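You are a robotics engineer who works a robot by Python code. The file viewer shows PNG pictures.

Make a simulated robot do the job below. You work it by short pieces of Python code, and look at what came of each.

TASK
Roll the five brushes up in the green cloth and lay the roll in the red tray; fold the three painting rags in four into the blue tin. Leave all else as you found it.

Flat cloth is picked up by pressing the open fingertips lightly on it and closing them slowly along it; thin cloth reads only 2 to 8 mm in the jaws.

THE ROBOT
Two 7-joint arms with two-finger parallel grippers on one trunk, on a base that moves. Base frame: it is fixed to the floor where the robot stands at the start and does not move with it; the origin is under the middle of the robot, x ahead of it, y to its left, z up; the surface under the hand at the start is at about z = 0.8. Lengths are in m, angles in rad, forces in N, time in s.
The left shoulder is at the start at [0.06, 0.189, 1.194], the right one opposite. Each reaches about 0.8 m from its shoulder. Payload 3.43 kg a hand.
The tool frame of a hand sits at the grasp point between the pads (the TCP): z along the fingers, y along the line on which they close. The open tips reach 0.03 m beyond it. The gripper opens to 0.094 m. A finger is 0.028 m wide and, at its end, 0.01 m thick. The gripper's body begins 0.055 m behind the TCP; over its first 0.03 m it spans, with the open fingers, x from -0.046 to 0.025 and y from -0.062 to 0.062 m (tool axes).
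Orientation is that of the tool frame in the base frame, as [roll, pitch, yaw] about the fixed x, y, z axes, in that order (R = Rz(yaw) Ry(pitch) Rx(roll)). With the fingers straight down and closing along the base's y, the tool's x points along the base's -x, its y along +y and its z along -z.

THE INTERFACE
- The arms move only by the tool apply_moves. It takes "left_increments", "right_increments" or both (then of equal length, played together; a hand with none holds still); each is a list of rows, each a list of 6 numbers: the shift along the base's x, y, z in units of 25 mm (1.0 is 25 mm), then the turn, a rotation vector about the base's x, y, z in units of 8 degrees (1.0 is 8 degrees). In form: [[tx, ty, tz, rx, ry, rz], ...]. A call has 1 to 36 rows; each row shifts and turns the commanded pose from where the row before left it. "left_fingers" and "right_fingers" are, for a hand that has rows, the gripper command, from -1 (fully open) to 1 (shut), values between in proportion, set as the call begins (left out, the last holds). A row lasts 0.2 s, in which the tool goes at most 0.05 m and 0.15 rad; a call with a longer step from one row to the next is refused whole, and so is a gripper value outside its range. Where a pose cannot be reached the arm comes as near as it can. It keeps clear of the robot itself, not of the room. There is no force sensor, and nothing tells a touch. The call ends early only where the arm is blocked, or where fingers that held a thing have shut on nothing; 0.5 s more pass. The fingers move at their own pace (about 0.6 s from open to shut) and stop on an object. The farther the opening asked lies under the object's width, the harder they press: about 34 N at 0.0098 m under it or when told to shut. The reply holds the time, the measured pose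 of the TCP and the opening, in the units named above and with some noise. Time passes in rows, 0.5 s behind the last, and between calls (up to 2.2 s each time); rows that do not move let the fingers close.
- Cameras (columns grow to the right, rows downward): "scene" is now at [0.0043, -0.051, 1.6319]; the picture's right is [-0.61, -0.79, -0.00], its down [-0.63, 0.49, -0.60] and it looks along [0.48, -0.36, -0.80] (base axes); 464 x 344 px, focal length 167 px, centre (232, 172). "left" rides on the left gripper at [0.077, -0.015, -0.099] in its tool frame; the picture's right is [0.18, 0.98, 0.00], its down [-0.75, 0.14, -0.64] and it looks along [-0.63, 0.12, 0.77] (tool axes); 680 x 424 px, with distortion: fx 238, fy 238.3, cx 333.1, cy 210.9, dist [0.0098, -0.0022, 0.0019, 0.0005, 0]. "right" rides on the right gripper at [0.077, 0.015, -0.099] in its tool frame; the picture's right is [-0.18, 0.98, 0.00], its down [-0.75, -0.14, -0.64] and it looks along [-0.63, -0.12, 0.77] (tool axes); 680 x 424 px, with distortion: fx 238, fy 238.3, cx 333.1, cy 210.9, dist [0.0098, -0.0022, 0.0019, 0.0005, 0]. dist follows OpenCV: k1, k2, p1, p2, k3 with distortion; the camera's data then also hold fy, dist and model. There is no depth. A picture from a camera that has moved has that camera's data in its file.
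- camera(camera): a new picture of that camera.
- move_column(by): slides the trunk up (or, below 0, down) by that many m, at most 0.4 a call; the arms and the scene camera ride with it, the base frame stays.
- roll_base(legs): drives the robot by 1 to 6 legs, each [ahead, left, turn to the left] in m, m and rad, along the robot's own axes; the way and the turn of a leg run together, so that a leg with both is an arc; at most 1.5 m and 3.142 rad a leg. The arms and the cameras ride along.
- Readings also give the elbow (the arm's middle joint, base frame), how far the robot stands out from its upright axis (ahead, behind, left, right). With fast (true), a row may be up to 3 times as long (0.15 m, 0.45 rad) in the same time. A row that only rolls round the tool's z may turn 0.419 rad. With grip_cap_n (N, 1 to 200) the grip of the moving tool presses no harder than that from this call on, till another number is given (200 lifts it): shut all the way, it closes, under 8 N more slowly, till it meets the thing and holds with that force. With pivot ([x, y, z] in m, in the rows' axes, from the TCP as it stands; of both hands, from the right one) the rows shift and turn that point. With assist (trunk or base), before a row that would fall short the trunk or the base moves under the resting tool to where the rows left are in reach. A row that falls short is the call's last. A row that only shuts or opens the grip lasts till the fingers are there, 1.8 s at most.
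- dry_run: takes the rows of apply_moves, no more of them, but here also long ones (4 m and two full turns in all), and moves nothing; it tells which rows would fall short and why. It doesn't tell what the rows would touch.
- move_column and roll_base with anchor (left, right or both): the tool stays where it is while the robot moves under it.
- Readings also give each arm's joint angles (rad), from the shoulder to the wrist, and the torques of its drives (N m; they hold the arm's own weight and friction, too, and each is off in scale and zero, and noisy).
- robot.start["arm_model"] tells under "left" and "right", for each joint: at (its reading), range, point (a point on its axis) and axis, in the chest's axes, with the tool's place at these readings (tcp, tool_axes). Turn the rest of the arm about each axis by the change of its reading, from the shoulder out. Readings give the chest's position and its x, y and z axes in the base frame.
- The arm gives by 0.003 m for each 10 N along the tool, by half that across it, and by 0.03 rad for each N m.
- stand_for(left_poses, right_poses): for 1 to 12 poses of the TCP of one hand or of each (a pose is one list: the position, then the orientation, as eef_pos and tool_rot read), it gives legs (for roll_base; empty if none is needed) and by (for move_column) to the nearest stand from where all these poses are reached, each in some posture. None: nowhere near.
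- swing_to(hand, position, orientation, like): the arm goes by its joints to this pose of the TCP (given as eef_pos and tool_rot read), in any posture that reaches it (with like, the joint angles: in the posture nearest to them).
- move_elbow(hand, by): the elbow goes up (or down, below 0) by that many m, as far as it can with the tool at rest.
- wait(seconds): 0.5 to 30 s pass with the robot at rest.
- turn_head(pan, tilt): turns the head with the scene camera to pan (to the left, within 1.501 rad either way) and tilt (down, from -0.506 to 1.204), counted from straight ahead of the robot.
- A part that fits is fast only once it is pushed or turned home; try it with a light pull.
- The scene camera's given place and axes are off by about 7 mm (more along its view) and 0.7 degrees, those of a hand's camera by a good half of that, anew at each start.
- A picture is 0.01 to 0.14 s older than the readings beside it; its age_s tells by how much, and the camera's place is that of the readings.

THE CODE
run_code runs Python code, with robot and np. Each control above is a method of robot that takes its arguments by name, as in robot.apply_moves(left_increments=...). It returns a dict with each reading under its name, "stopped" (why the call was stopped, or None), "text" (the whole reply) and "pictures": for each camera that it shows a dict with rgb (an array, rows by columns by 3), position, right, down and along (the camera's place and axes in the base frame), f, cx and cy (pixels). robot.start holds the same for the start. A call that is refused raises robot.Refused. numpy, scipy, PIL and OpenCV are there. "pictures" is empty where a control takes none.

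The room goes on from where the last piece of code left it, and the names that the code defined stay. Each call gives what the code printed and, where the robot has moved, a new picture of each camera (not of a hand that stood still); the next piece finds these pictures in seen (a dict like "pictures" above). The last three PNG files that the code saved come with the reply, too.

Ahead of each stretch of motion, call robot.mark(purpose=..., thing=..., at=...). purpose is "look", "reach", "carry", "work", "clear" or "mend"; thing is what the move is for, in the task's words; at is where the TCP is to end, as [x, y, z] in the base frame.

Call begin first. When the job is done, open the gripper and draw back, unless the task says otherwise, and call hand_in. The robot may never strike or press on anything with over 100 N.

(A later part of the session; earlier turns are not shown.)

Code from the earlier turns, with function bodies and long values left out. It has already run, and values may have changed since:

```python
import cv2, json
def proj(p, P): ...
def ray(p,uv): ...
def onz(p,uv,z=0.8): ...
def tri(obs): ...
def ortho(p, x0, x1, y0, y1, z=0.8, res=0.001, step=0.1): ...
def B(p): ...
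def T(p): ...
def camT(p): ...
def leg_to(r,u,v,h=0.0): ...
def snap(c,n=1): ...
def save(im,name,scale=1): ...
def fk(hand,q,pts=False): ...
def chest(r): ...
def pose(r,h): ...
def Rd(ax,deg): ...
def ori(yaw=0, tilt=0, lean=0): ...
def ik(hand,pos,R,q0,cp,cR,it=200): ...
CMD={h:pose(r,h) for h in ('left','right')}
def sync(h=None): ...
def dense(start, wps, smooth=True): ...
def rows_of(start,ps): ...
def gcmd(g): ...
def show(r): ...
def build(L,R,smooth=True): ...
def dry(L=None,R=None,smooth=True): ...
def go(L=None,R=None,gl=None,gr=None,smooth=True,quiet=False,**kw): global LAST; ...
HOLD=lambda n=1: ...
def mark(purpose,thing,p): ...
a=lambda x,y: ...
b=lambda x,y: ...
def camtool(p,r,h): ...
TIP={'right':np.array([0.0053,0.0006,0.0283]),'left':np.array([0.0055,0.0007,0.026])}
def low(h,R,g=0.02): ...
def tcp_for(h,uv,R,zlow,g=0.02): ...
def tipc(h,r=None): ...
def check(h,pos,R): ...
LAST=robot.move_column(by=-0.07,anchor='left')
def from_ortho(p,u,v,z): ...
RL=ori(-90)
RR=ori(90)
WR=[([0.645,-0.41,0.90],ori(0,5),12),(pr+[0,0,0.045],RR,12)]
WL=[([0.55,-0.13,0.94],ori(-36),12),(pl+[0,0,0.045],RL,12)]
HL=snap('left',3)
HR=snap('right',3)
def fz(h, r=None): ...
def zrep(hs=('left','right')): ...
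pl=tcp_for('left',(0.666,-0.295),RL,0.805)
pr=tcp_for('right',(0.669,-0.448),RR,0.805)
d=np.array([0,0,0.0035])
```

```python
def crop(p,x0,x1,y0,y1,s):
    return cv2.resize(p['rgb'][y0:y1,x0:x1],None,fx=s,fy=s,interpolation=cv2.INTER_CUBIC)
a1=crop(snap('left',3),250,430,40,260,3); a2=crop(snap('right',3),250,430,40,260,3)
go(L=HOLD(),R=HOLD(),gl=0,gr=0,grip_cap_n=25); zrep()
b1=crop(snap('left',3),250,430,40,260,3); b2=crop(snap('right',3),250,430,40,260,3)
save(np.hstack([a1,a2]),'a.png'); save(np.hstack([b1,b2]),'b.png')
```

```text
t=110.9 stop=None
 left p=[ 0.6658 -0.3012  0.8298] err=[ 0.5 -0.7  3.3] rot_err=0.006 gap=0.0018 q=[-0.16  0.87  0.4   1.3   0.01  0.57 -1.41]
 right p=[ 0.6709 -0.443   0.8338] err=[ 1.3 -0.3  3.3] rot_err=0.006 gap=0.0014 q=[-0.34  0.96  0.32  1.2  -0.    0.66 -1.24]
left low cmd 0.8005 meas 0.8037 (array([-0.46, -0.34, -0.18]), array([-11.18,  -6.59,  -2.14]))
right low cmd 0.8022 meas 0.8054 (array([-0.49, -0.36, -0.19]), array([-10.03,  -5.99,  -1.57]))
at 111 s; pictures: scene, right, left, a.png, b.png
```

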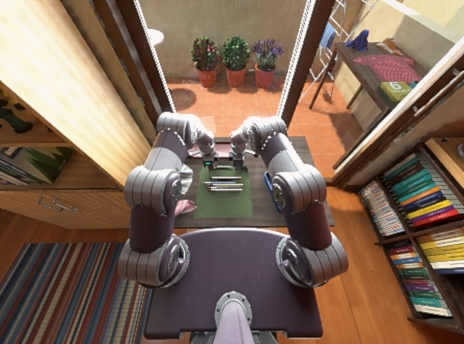

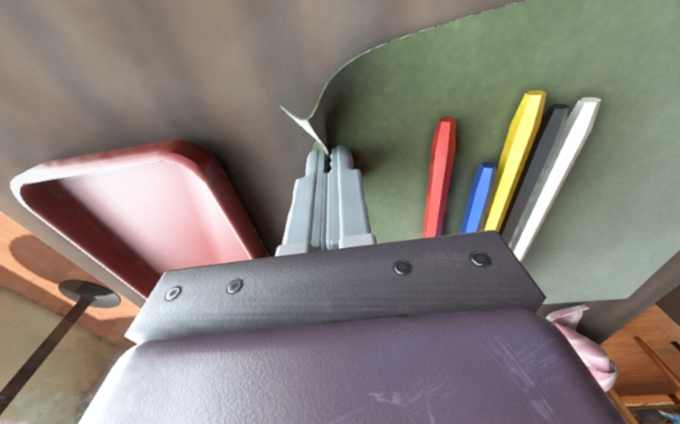

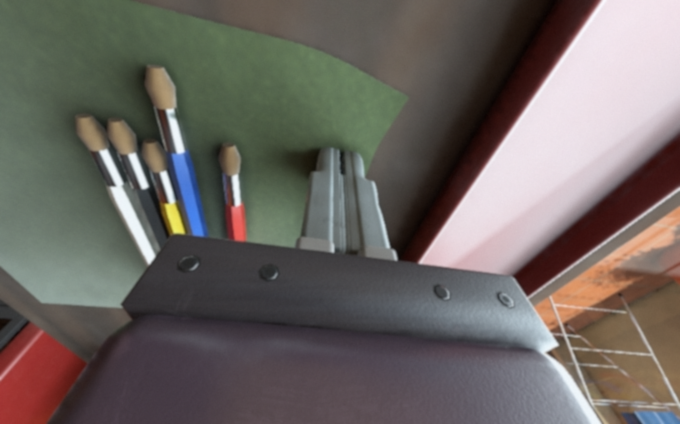

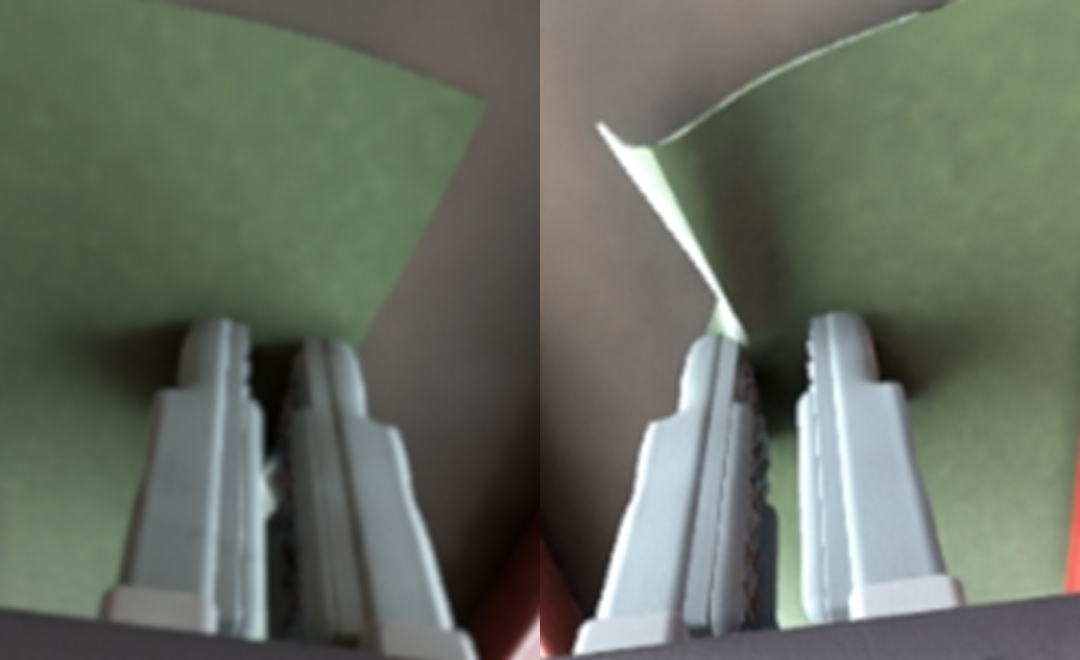

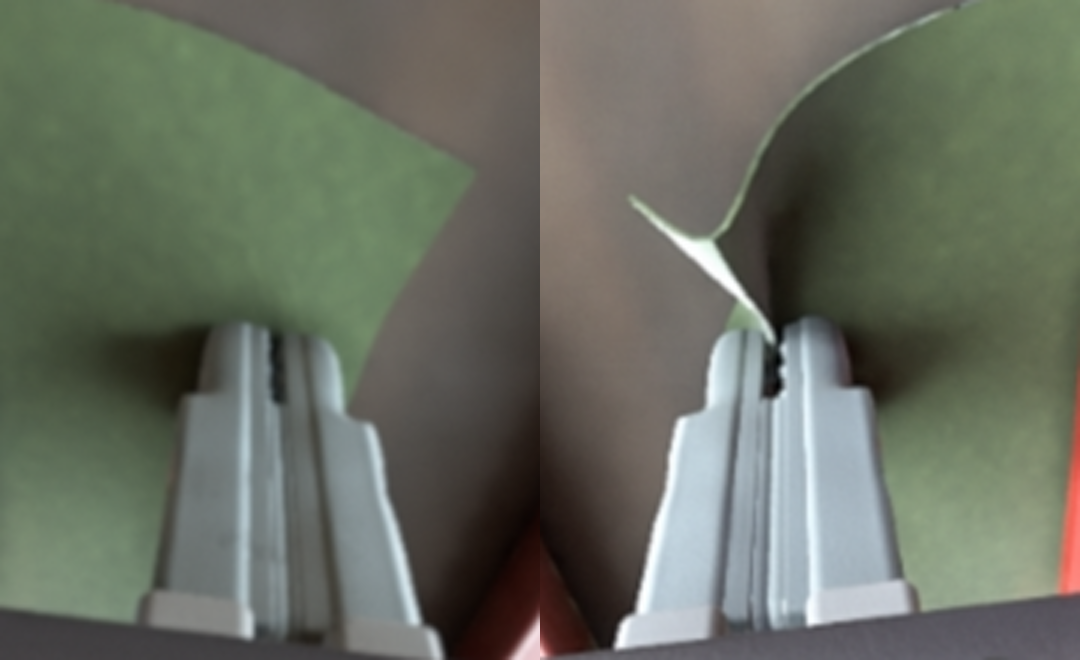

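```python
mark("work","green cloth, fold the edge over the brushes",[0.52,-0.443,0.85])
pl=tcp_for('left',(0.656,-0.296),RL,0.835); pr=tcp_for('right',(0.659,-0.447),RR,0.837)
go(L=[(pl+[0.008,0,-0.02],RL,0.008),(pl,RL,0.012)],R=[(pr+[0.008,0,-0.02],RR,0.008),(pr,RR,0.012)])
def both(box=(200,460,0,270),s=2.6):
    save(np.hstack([crop(snap('left',2),*box,s),crop(snap('right',2),*box,s)]),'a.png')
both()
def top(u0=0.34,u1=0.92,v0=-0.62,v1=-0.1,z=0.803,res=0.0006,n=4,name='t.png'):
    global SC
    SC=snap('scene',n); save(ortho(SC,u0,u1,v0,v1,z=z,res=res,step=0.05),name)
top()
```

```text
t=112.6 stop=None
 left p=[ 0.655  -0.3013  0.8623] err=[-0.3  0.2  1.3] rot_err=0.005 gap=0.0018 q=[-0.17  0.76  0.41  1.39  0.01  0.59 -1.41]
 right p=[ 0.6602 -0.4423  0.8641] err=[ 0.6 -0.6 -1.2] rot_err=0.006 gap=0.0018 q=[-0.35  0.86  0.32  1.28  0.    0.68 -1.23]
at 113 s; pictures: scene, right, left, a.png, t.png
```

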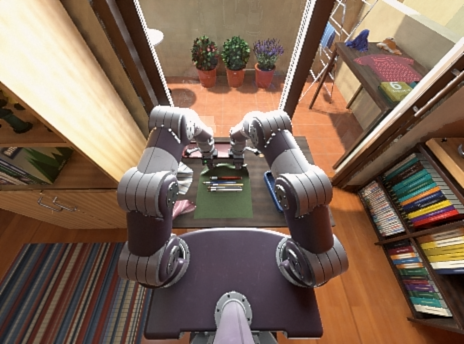

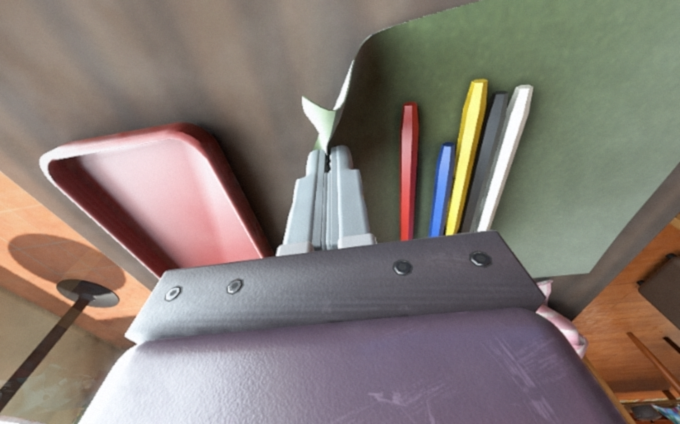

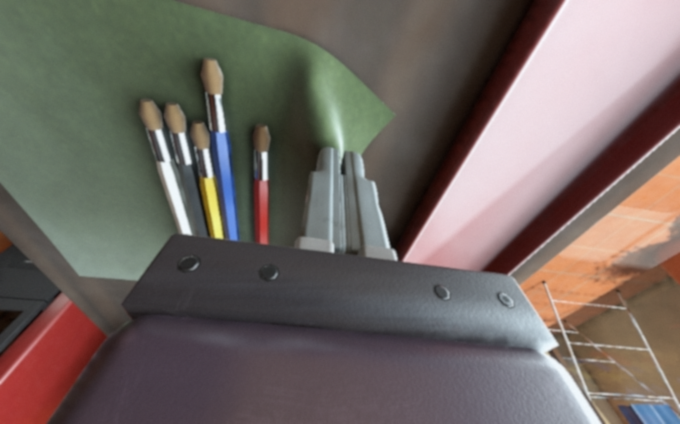

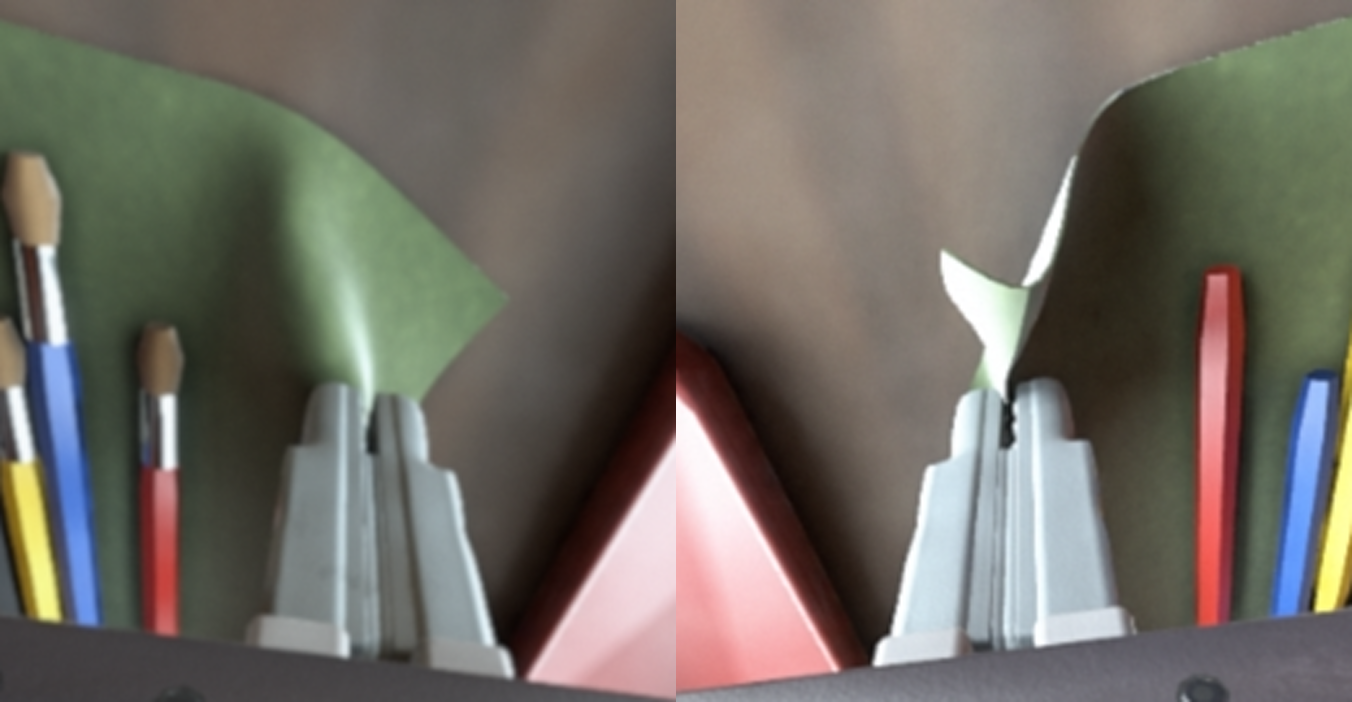

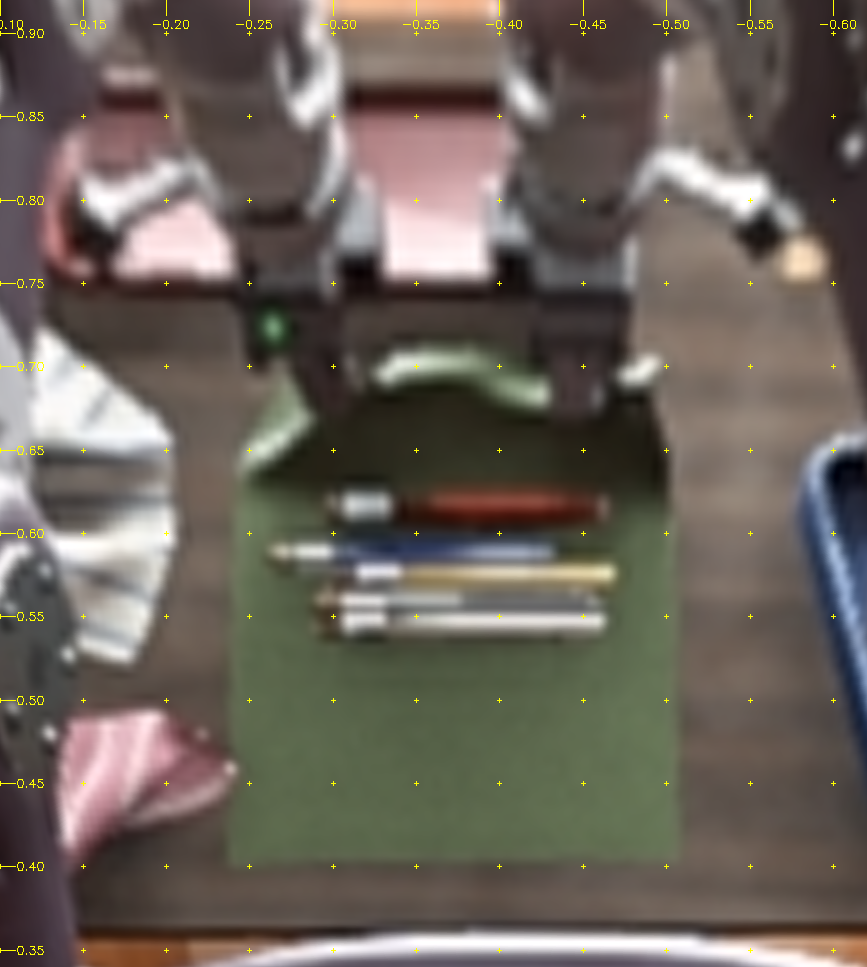

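```python
def tipat(h,p,R): return np.asarray(p,float)-R@TIP[h]
def arc2(pts,sp=0.014,vl=-0.296,vr=-0.447):
    L=[(tipat('left',(u,vl,z),ori(-90,t)),ori(-90,t),sp) for u,z,t in pts]
    R=[(tipat('right',(u+0.003,vr,z+0.001),ori(90,t)),ori(90,t),sp) for u,z,t in pts]
    return dict(L=L,R=R)
W=arc2([(0.63,0.853,7),(0.60,0.856,14),(0.57,0.848,20),(0.545,0.838,25)])
dry(**W); go(**W)
both((120,620,0,270),1.4); top()
```

```text
12 every row is in reach
t=116.0 stop=None
 left p=[ 0.5337 -0.3019  0.8628] err=[ 0.3 -0.4  1.5] rot_err=0.007 gap=0.0018 q=[-0.31 -0.31  1.58  1.48 -1.75  0.13  0.47]
 right p=[ 0.5358 -0.4424  0.8641] err=[-0.8 -0.7 -0.8] rot_err=0.006 gap=0.0018 q=[-0.59  0.02  1.25  1.54 -1.7   0.23  0.68]
at 116 s; pictures: scene, right, left, a.png, t.png
```

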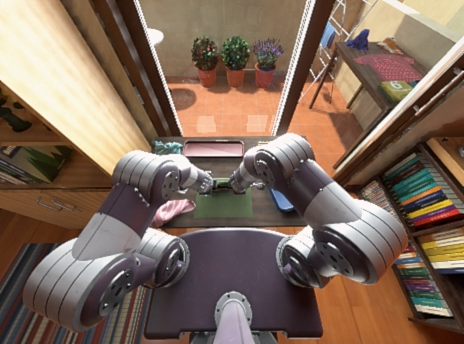

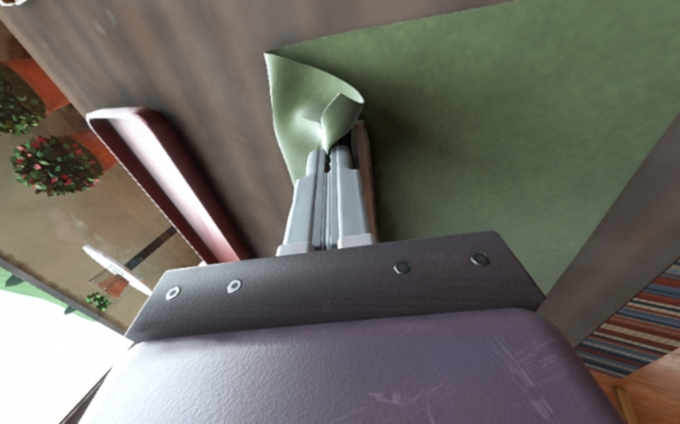

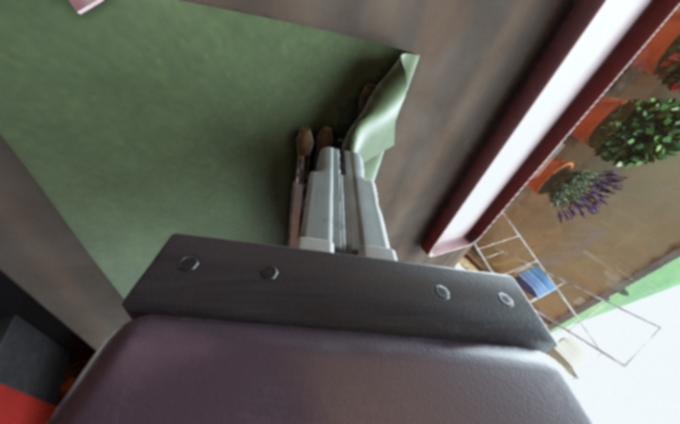

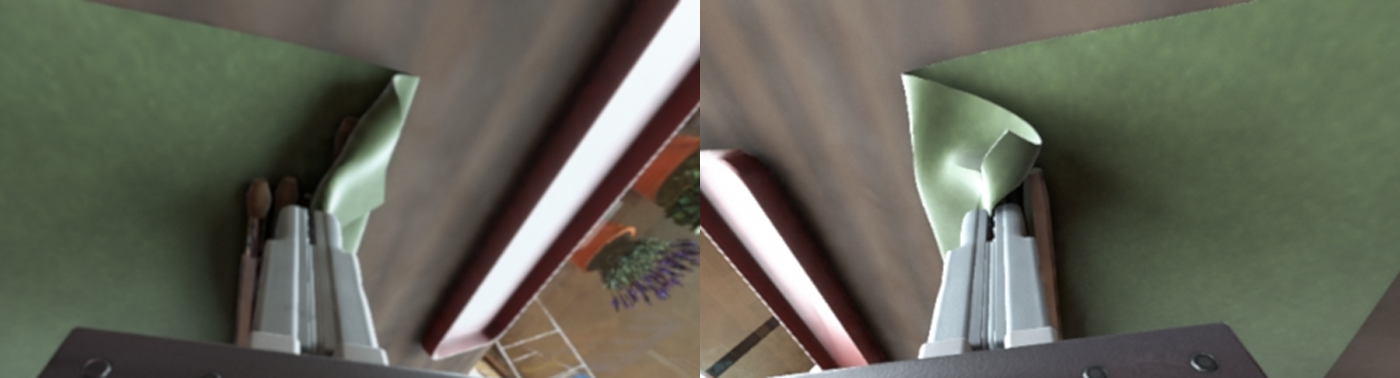

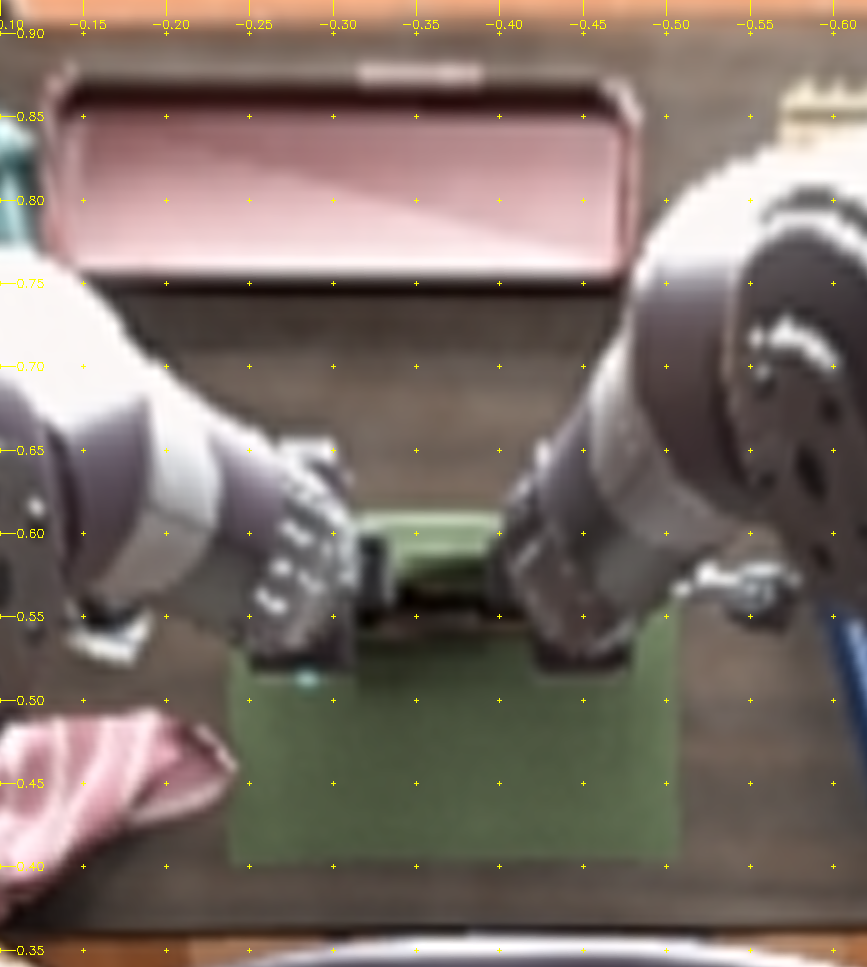

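```python
W=arc2([(0.525,0.830,27),(0.505,0.820,28)],sp=0.008)
go(**W)
both((120,620,0,270),1.4); top()
```

```text
t=117.8 stop=None
 left p=[ 0.492  -0.3019  0.8441] err=[-0.1 -0.4  1.5] rot_err=0.006 gap=0.0018 q=[-0.39 -0.3   1.57  1.68 -2.52  0.32  1.33]
 right p=[ 0.4949 -0.4416  0.8455] err=[-0.3  0.1 -0.8] rot_err=0.009 gap=0.0018 q=[-0.7  -0.11  1.44  1.55 -1.96  0.32  1.05]
at 118 s; pictures: scene, right, left, a.png, t.png
```

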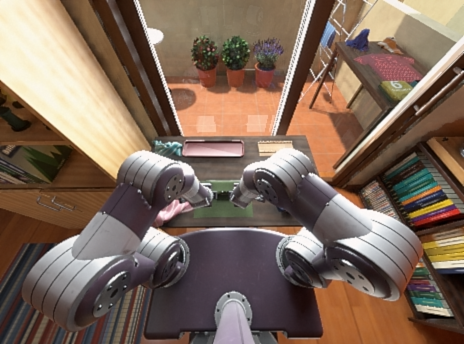

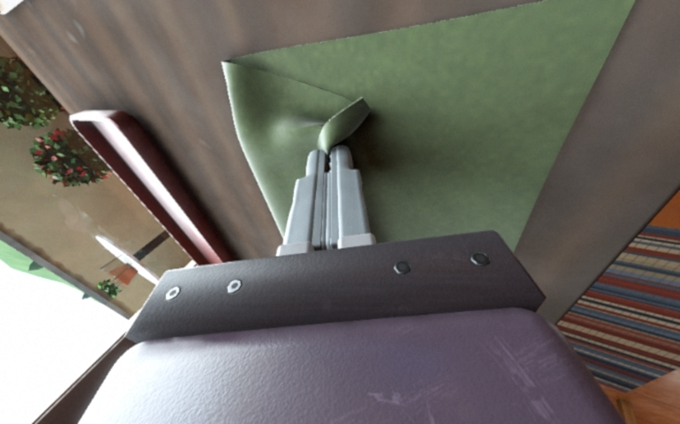

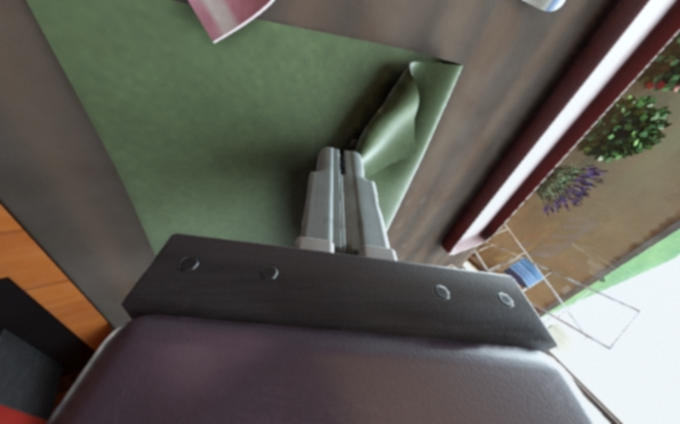

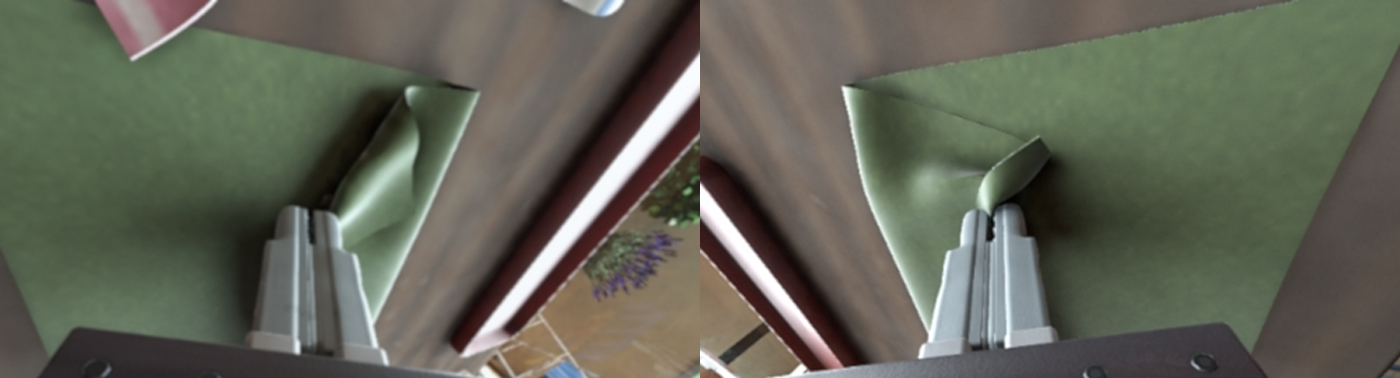

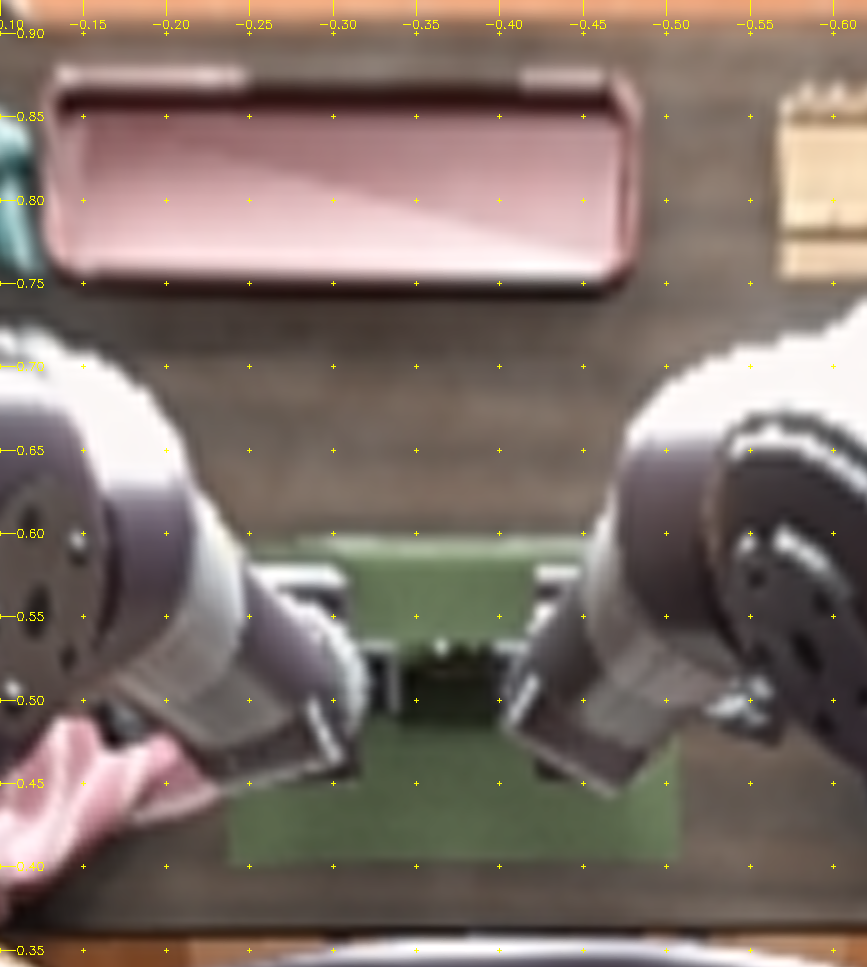

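```python
W=arc2([(0.497,0.814,28)],sp=0.006)
go(**W,quiet=True)
go(L=HOLD(),R=HOLD(),gl=0.014,gr=0.014,quiet=True)
mark("clear","green cloth",[0.47,-0.443,0.89])
W=arc2([(0.485,0.83,25),(0.49,0.875,10)],sp=0.015)
go(**W)
HL=snap('left',3); HR=snap('right',3)
save(ortho(HL,0.36,0.66,-0.56,-0.18,z=0.808,res=0.0003,step=0.02),'a.png')
save(ortho(HR,0.36,0.66,-0.56,-0.18,z=0.808,res=0.0003,step=0.02),'b.png')
```

```text
t=121.4 stop=None
 left p=[ 0.4851 -0.3012  0.9013] err=[0.3 0.3 0.8] rot_err=0.005 gap=0.0137 q=[-0.31  0.31  0.42  2.28 -2.15  0.06  0.89]
 right p=[ 0.4891 -0.4422  0.9027] err=[ 0.4 -0.5 -1.3] rot_err=0.008 gap=0.0137 q=[-0.58  0.64 -0.08  2.4  -1.14  0.1   0.14]
at 121 s; pictures: scene, right, left, a.png, b.png
```

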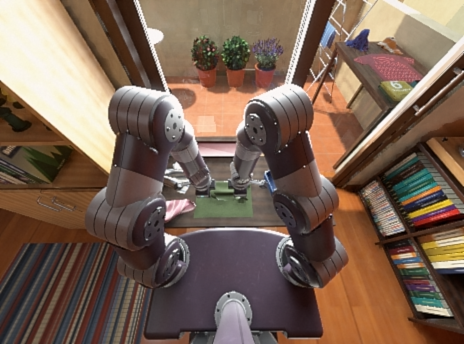

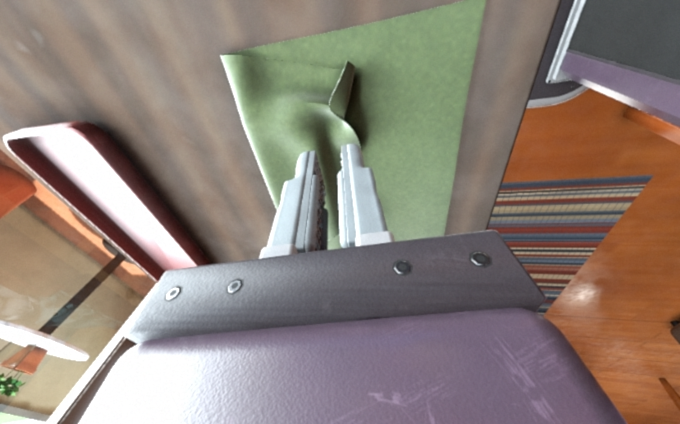

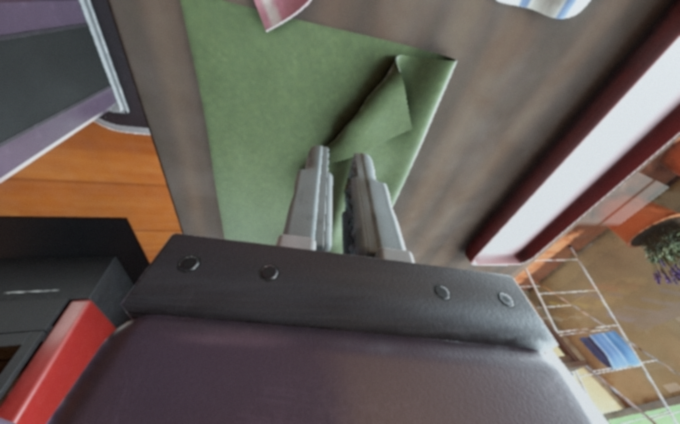

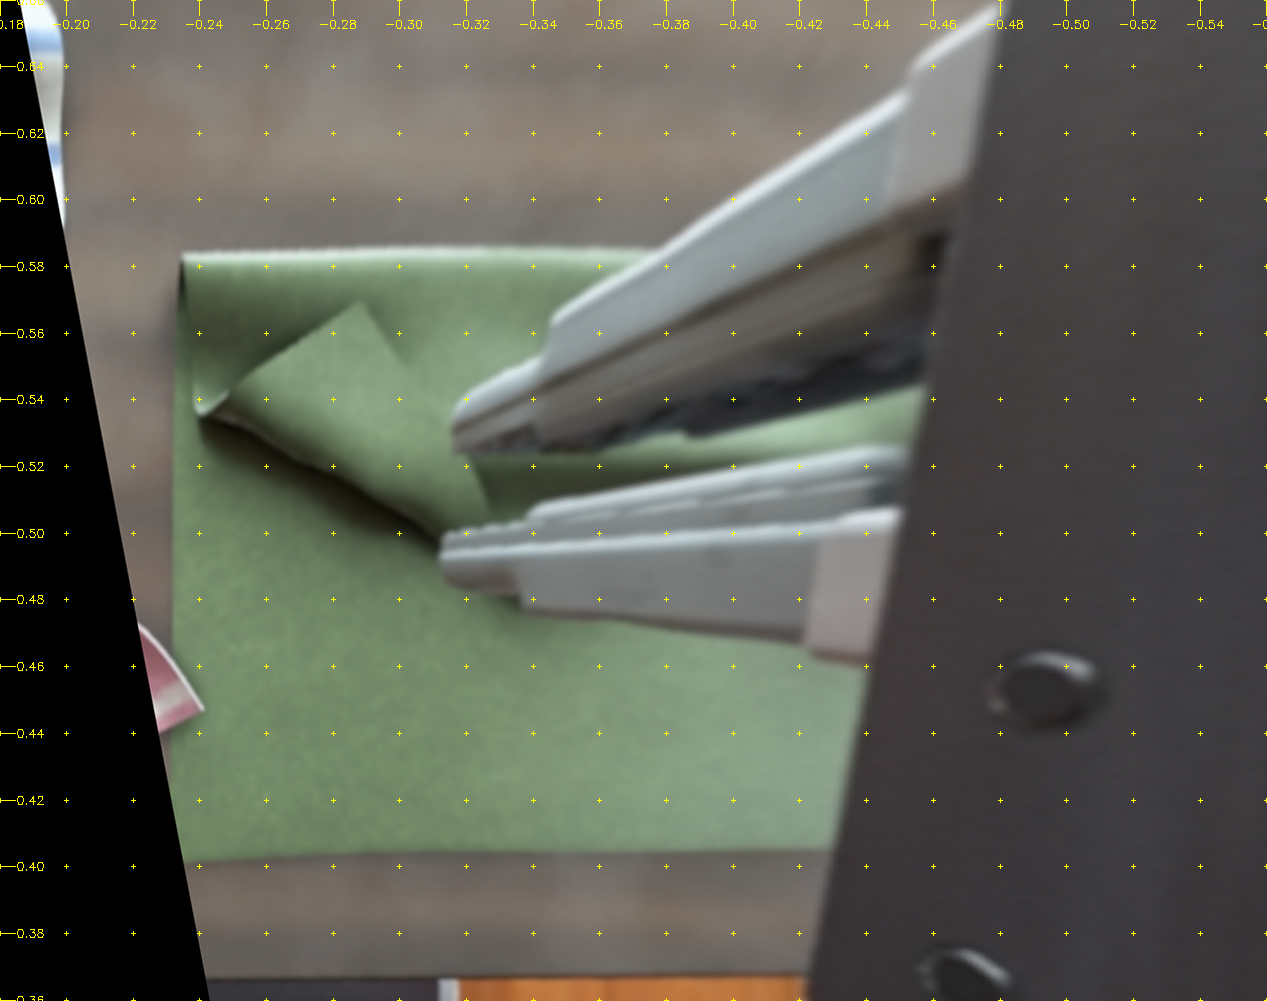

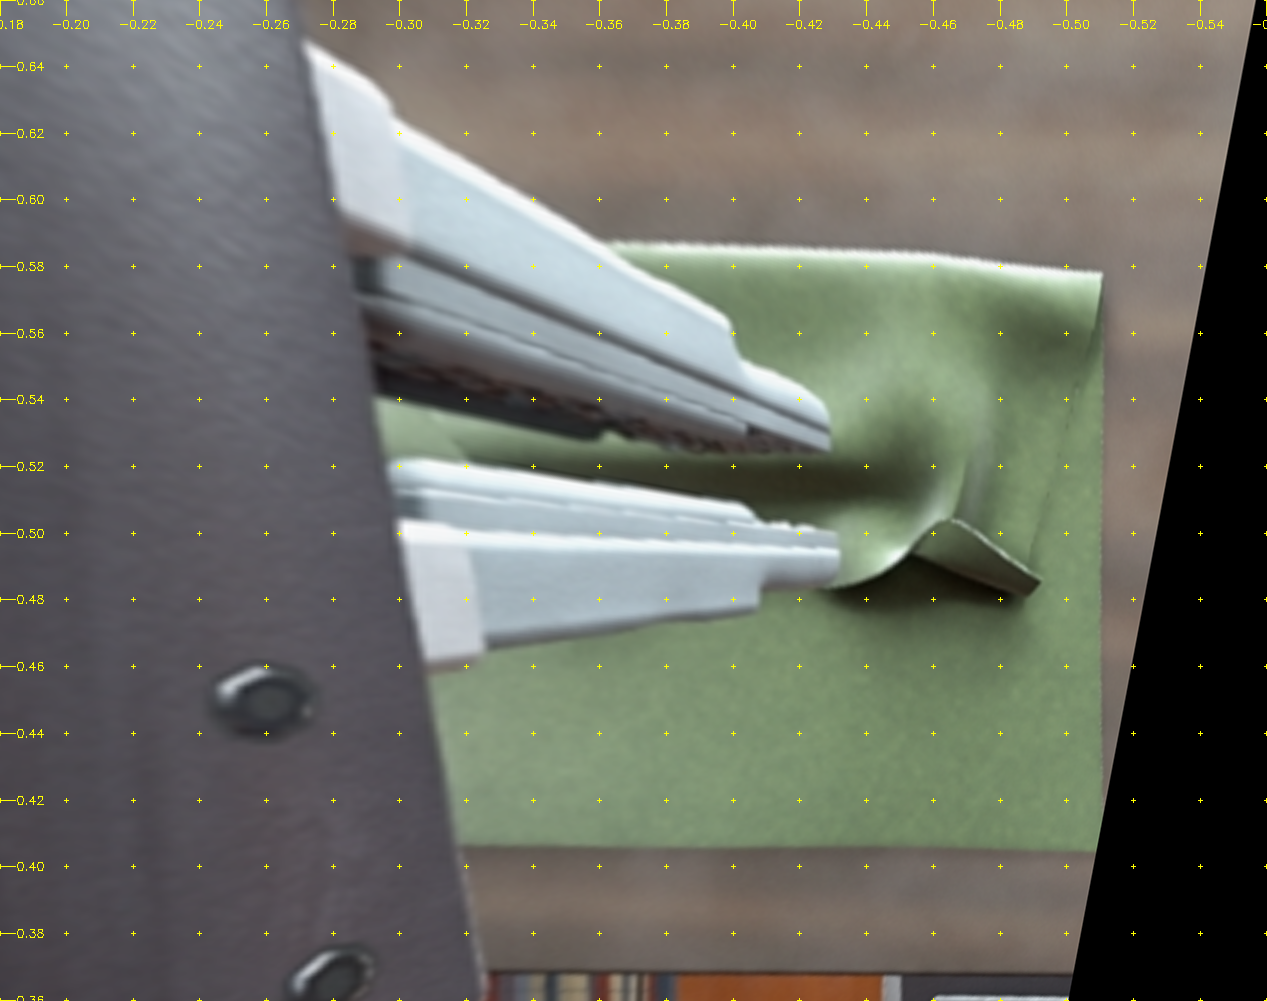

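```python
RL=ori(-90); RR=ori(90)
pl=tcp_for('left',(0.429,-0.268),RL,0.806); pr=tcp_for('right',(0.462,-0.385),RR,0.809)
mark("reach","green cloth, near edge and flap",pr)
WL=[(pl+[0.01,0,0.045],RL,0.025),(pl+[0,0,0.008],RL,0.015)]
WR=[(pr+[0.005,-0.01,0.05],RR,0.02),(pr+[0,0,0.025],RR,0.015)]
dry(L=WL,R=WR)
go(L=WL,R=WR,gl=0.036,gr=0.0)
HL=snap('left',3); HR=snap('right',3)
save(ortho(HL,0.36,0.62,-0.46,-0.18,z=0.803,res=0.0003,step=0.02),'a.png')
save(ortho(HR,0.36,0.62,-0.56,-0.22,z=0.805,res=0.0003,step=0.02),'b.png')
```

```text
7 every row is in reach
t=123.2 stop=None
 left p=[ 0.4286 -0.2735  0.8409] err=[0.3 0.  0.9] rot_err=0.006 gap=0.0356 q=[-0.22  0.17  0.95  2.02 -2.14 -0.    0.8 ]
 right p=[ 0.4619 -0.3793  0.861 ] err=[-0.7  0.4 -1.3] rot_err=0.005 gap=0.0000 q=[-0.73  0.87 -0.19  2.27  0.    0.19 -0.86]
at 123 s; pictures: scene, right, left, a.png, b.png
```

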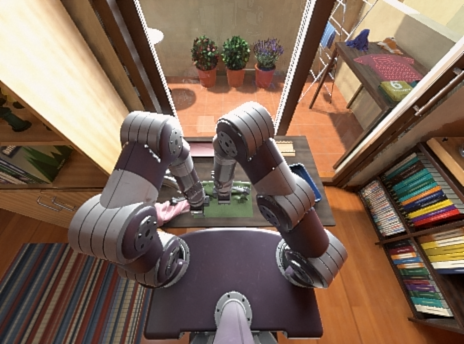

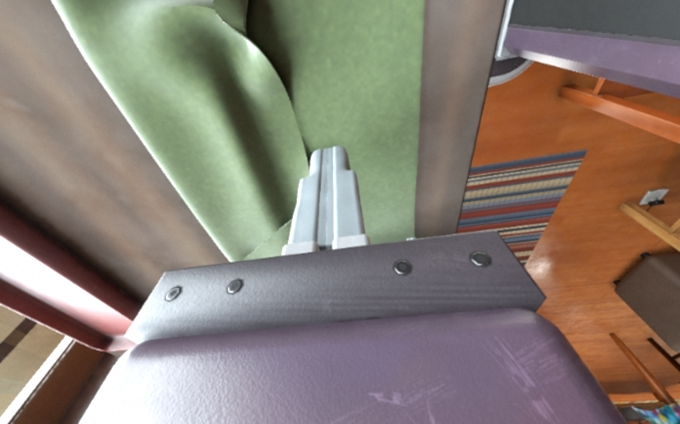

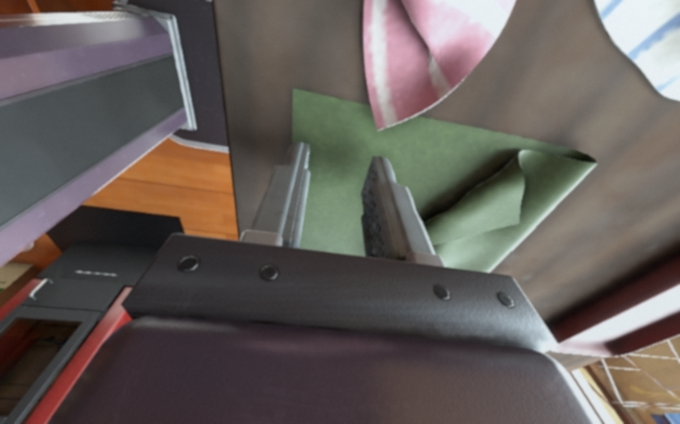

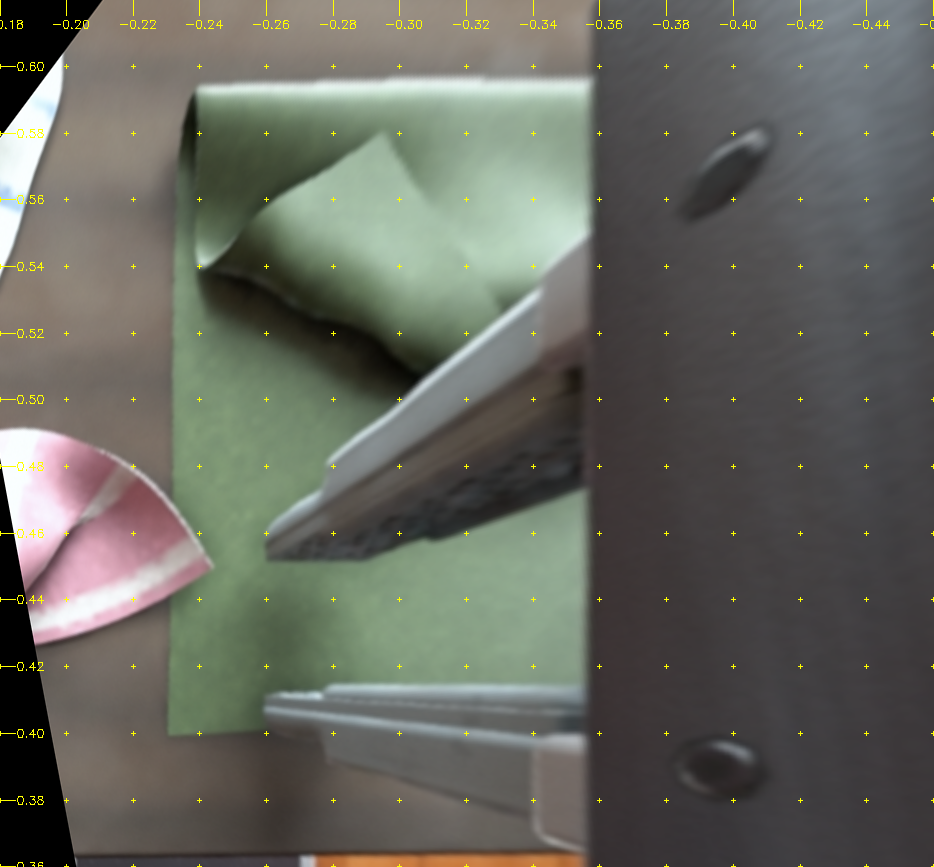

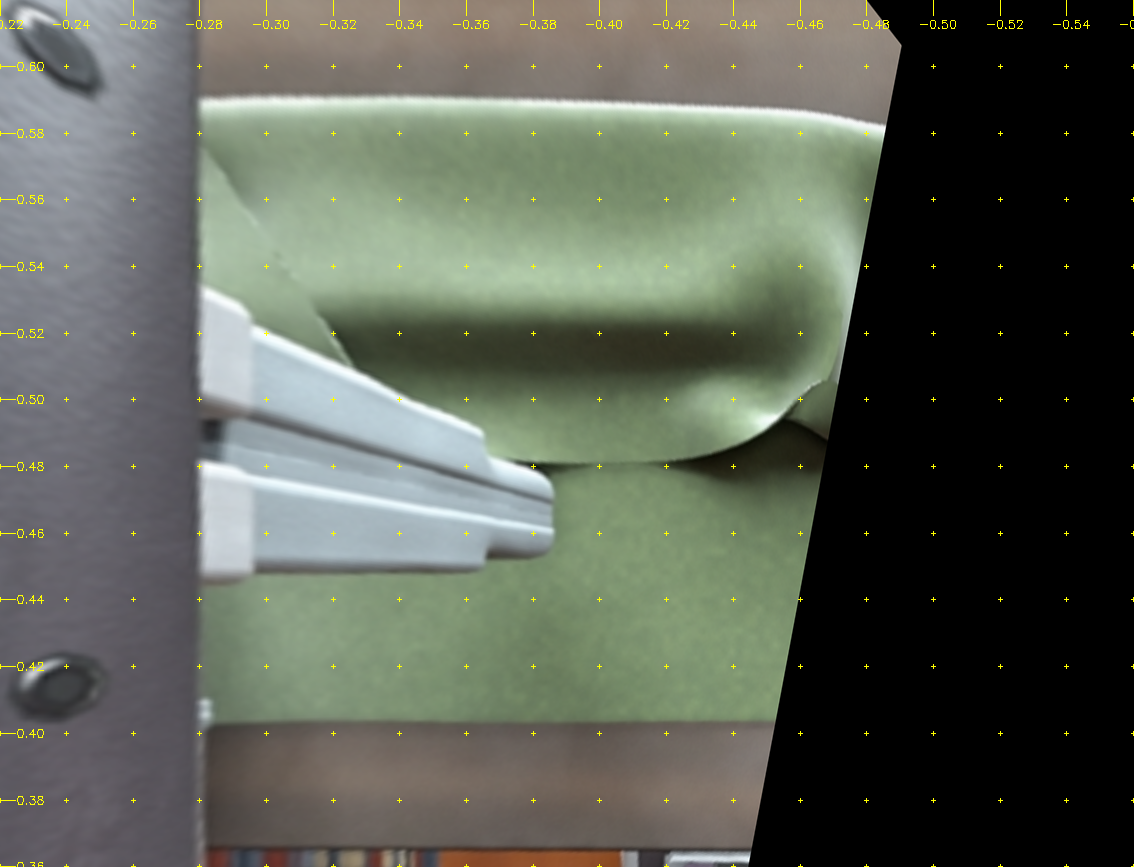

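```python
pl=tcp_for('left',(0.4245,-0.268),RL,0.8005); pr=tcp_for('right',(0.464,-0.385),RR,0.8035)
go(L=[(pl+[0,0,0.004],RL,0.006),(pl,RL,0.003)],R=[(pr+[0,0,0.006],RR,0.012),(pr,RR,0.003)],quiet=True); zrep()
```

```text
left low cmd 0.8005 meas 0.8043 (array([-0.22, -0.2 , -0.04]), array([-2.93, -2.88,  1.15]))
right low cmd 0.8035 meas 0.8043 (array([-0.34, -0.21, -0.07]), array([-10.94,  -4.94,  -0.4 ]))
at 125 s; pictures: scene, right, left
```

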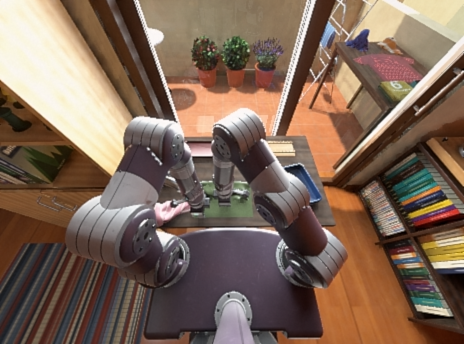

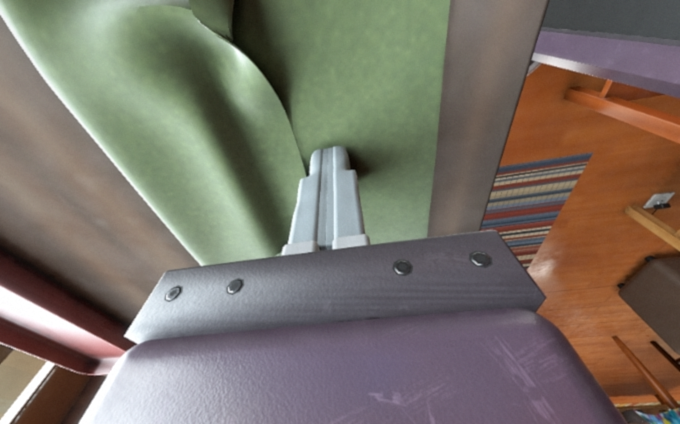

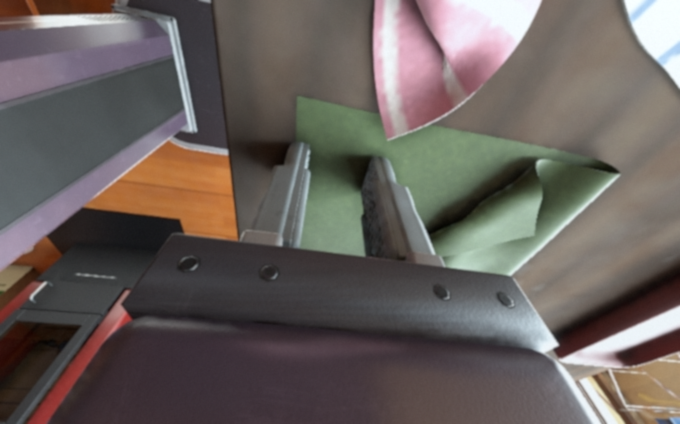

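```python
mark("work","green cloth, tuck the flap round the brushes",[0.53,-0.38,0.835])
p1=tcp_for('right',(0.468,-0.385),RR,0.8072); p2=tcp_for('right',(0.530,-0.385),RR,0.8068)
go(R=[(p1,RR,1),(p2,RR,0.008)],smooth=False); zrep()
HL=snap('left',3); HR=snap('right',3)
save(ortho(HL,0.36,0.64,-0.46,-0.18,z=0.805,res=0.0003,step=0.02),'a.png')
save(ortho(HR,0.36,0.64,-0.56,-0.22,z=0.805,res=0.0003,step=0.02),'b.png'); top(0.35,0.7,-0.56,-0.18,res=0.0005)
```

```text
t=126.8 stop=None
 left p=[ 0.4243 -0.2737  0.8304] err=[ 0.5 -0.2  3.9] rot_err=0.003 gap=0.0356 q=[-0.22  0.14  1.04  1.96 -2.13 -0.    0.79]
 right p=[ 0.5301 -0.3802  0.8344] err=[-0.5 -0.5 -0.7] rot_err=0.004 gap=0.0000 q=[-0.61  1.02 -0.2   2.02  0.01  0.3  -0.98]
left low cmd 0.8005 meas 0.8043 (array([-0.22, -0.2 , -0.04]), array([-2.52, -3.09,  0.98]))
right low cmd 0.8068 meas 0.8060 (array([-0.39, -0.25, -0.11]), array([-13.56,  -7.41,  -2.26]))
at 127 s; pictures: scene, right, a.png, b.png, t.png
```

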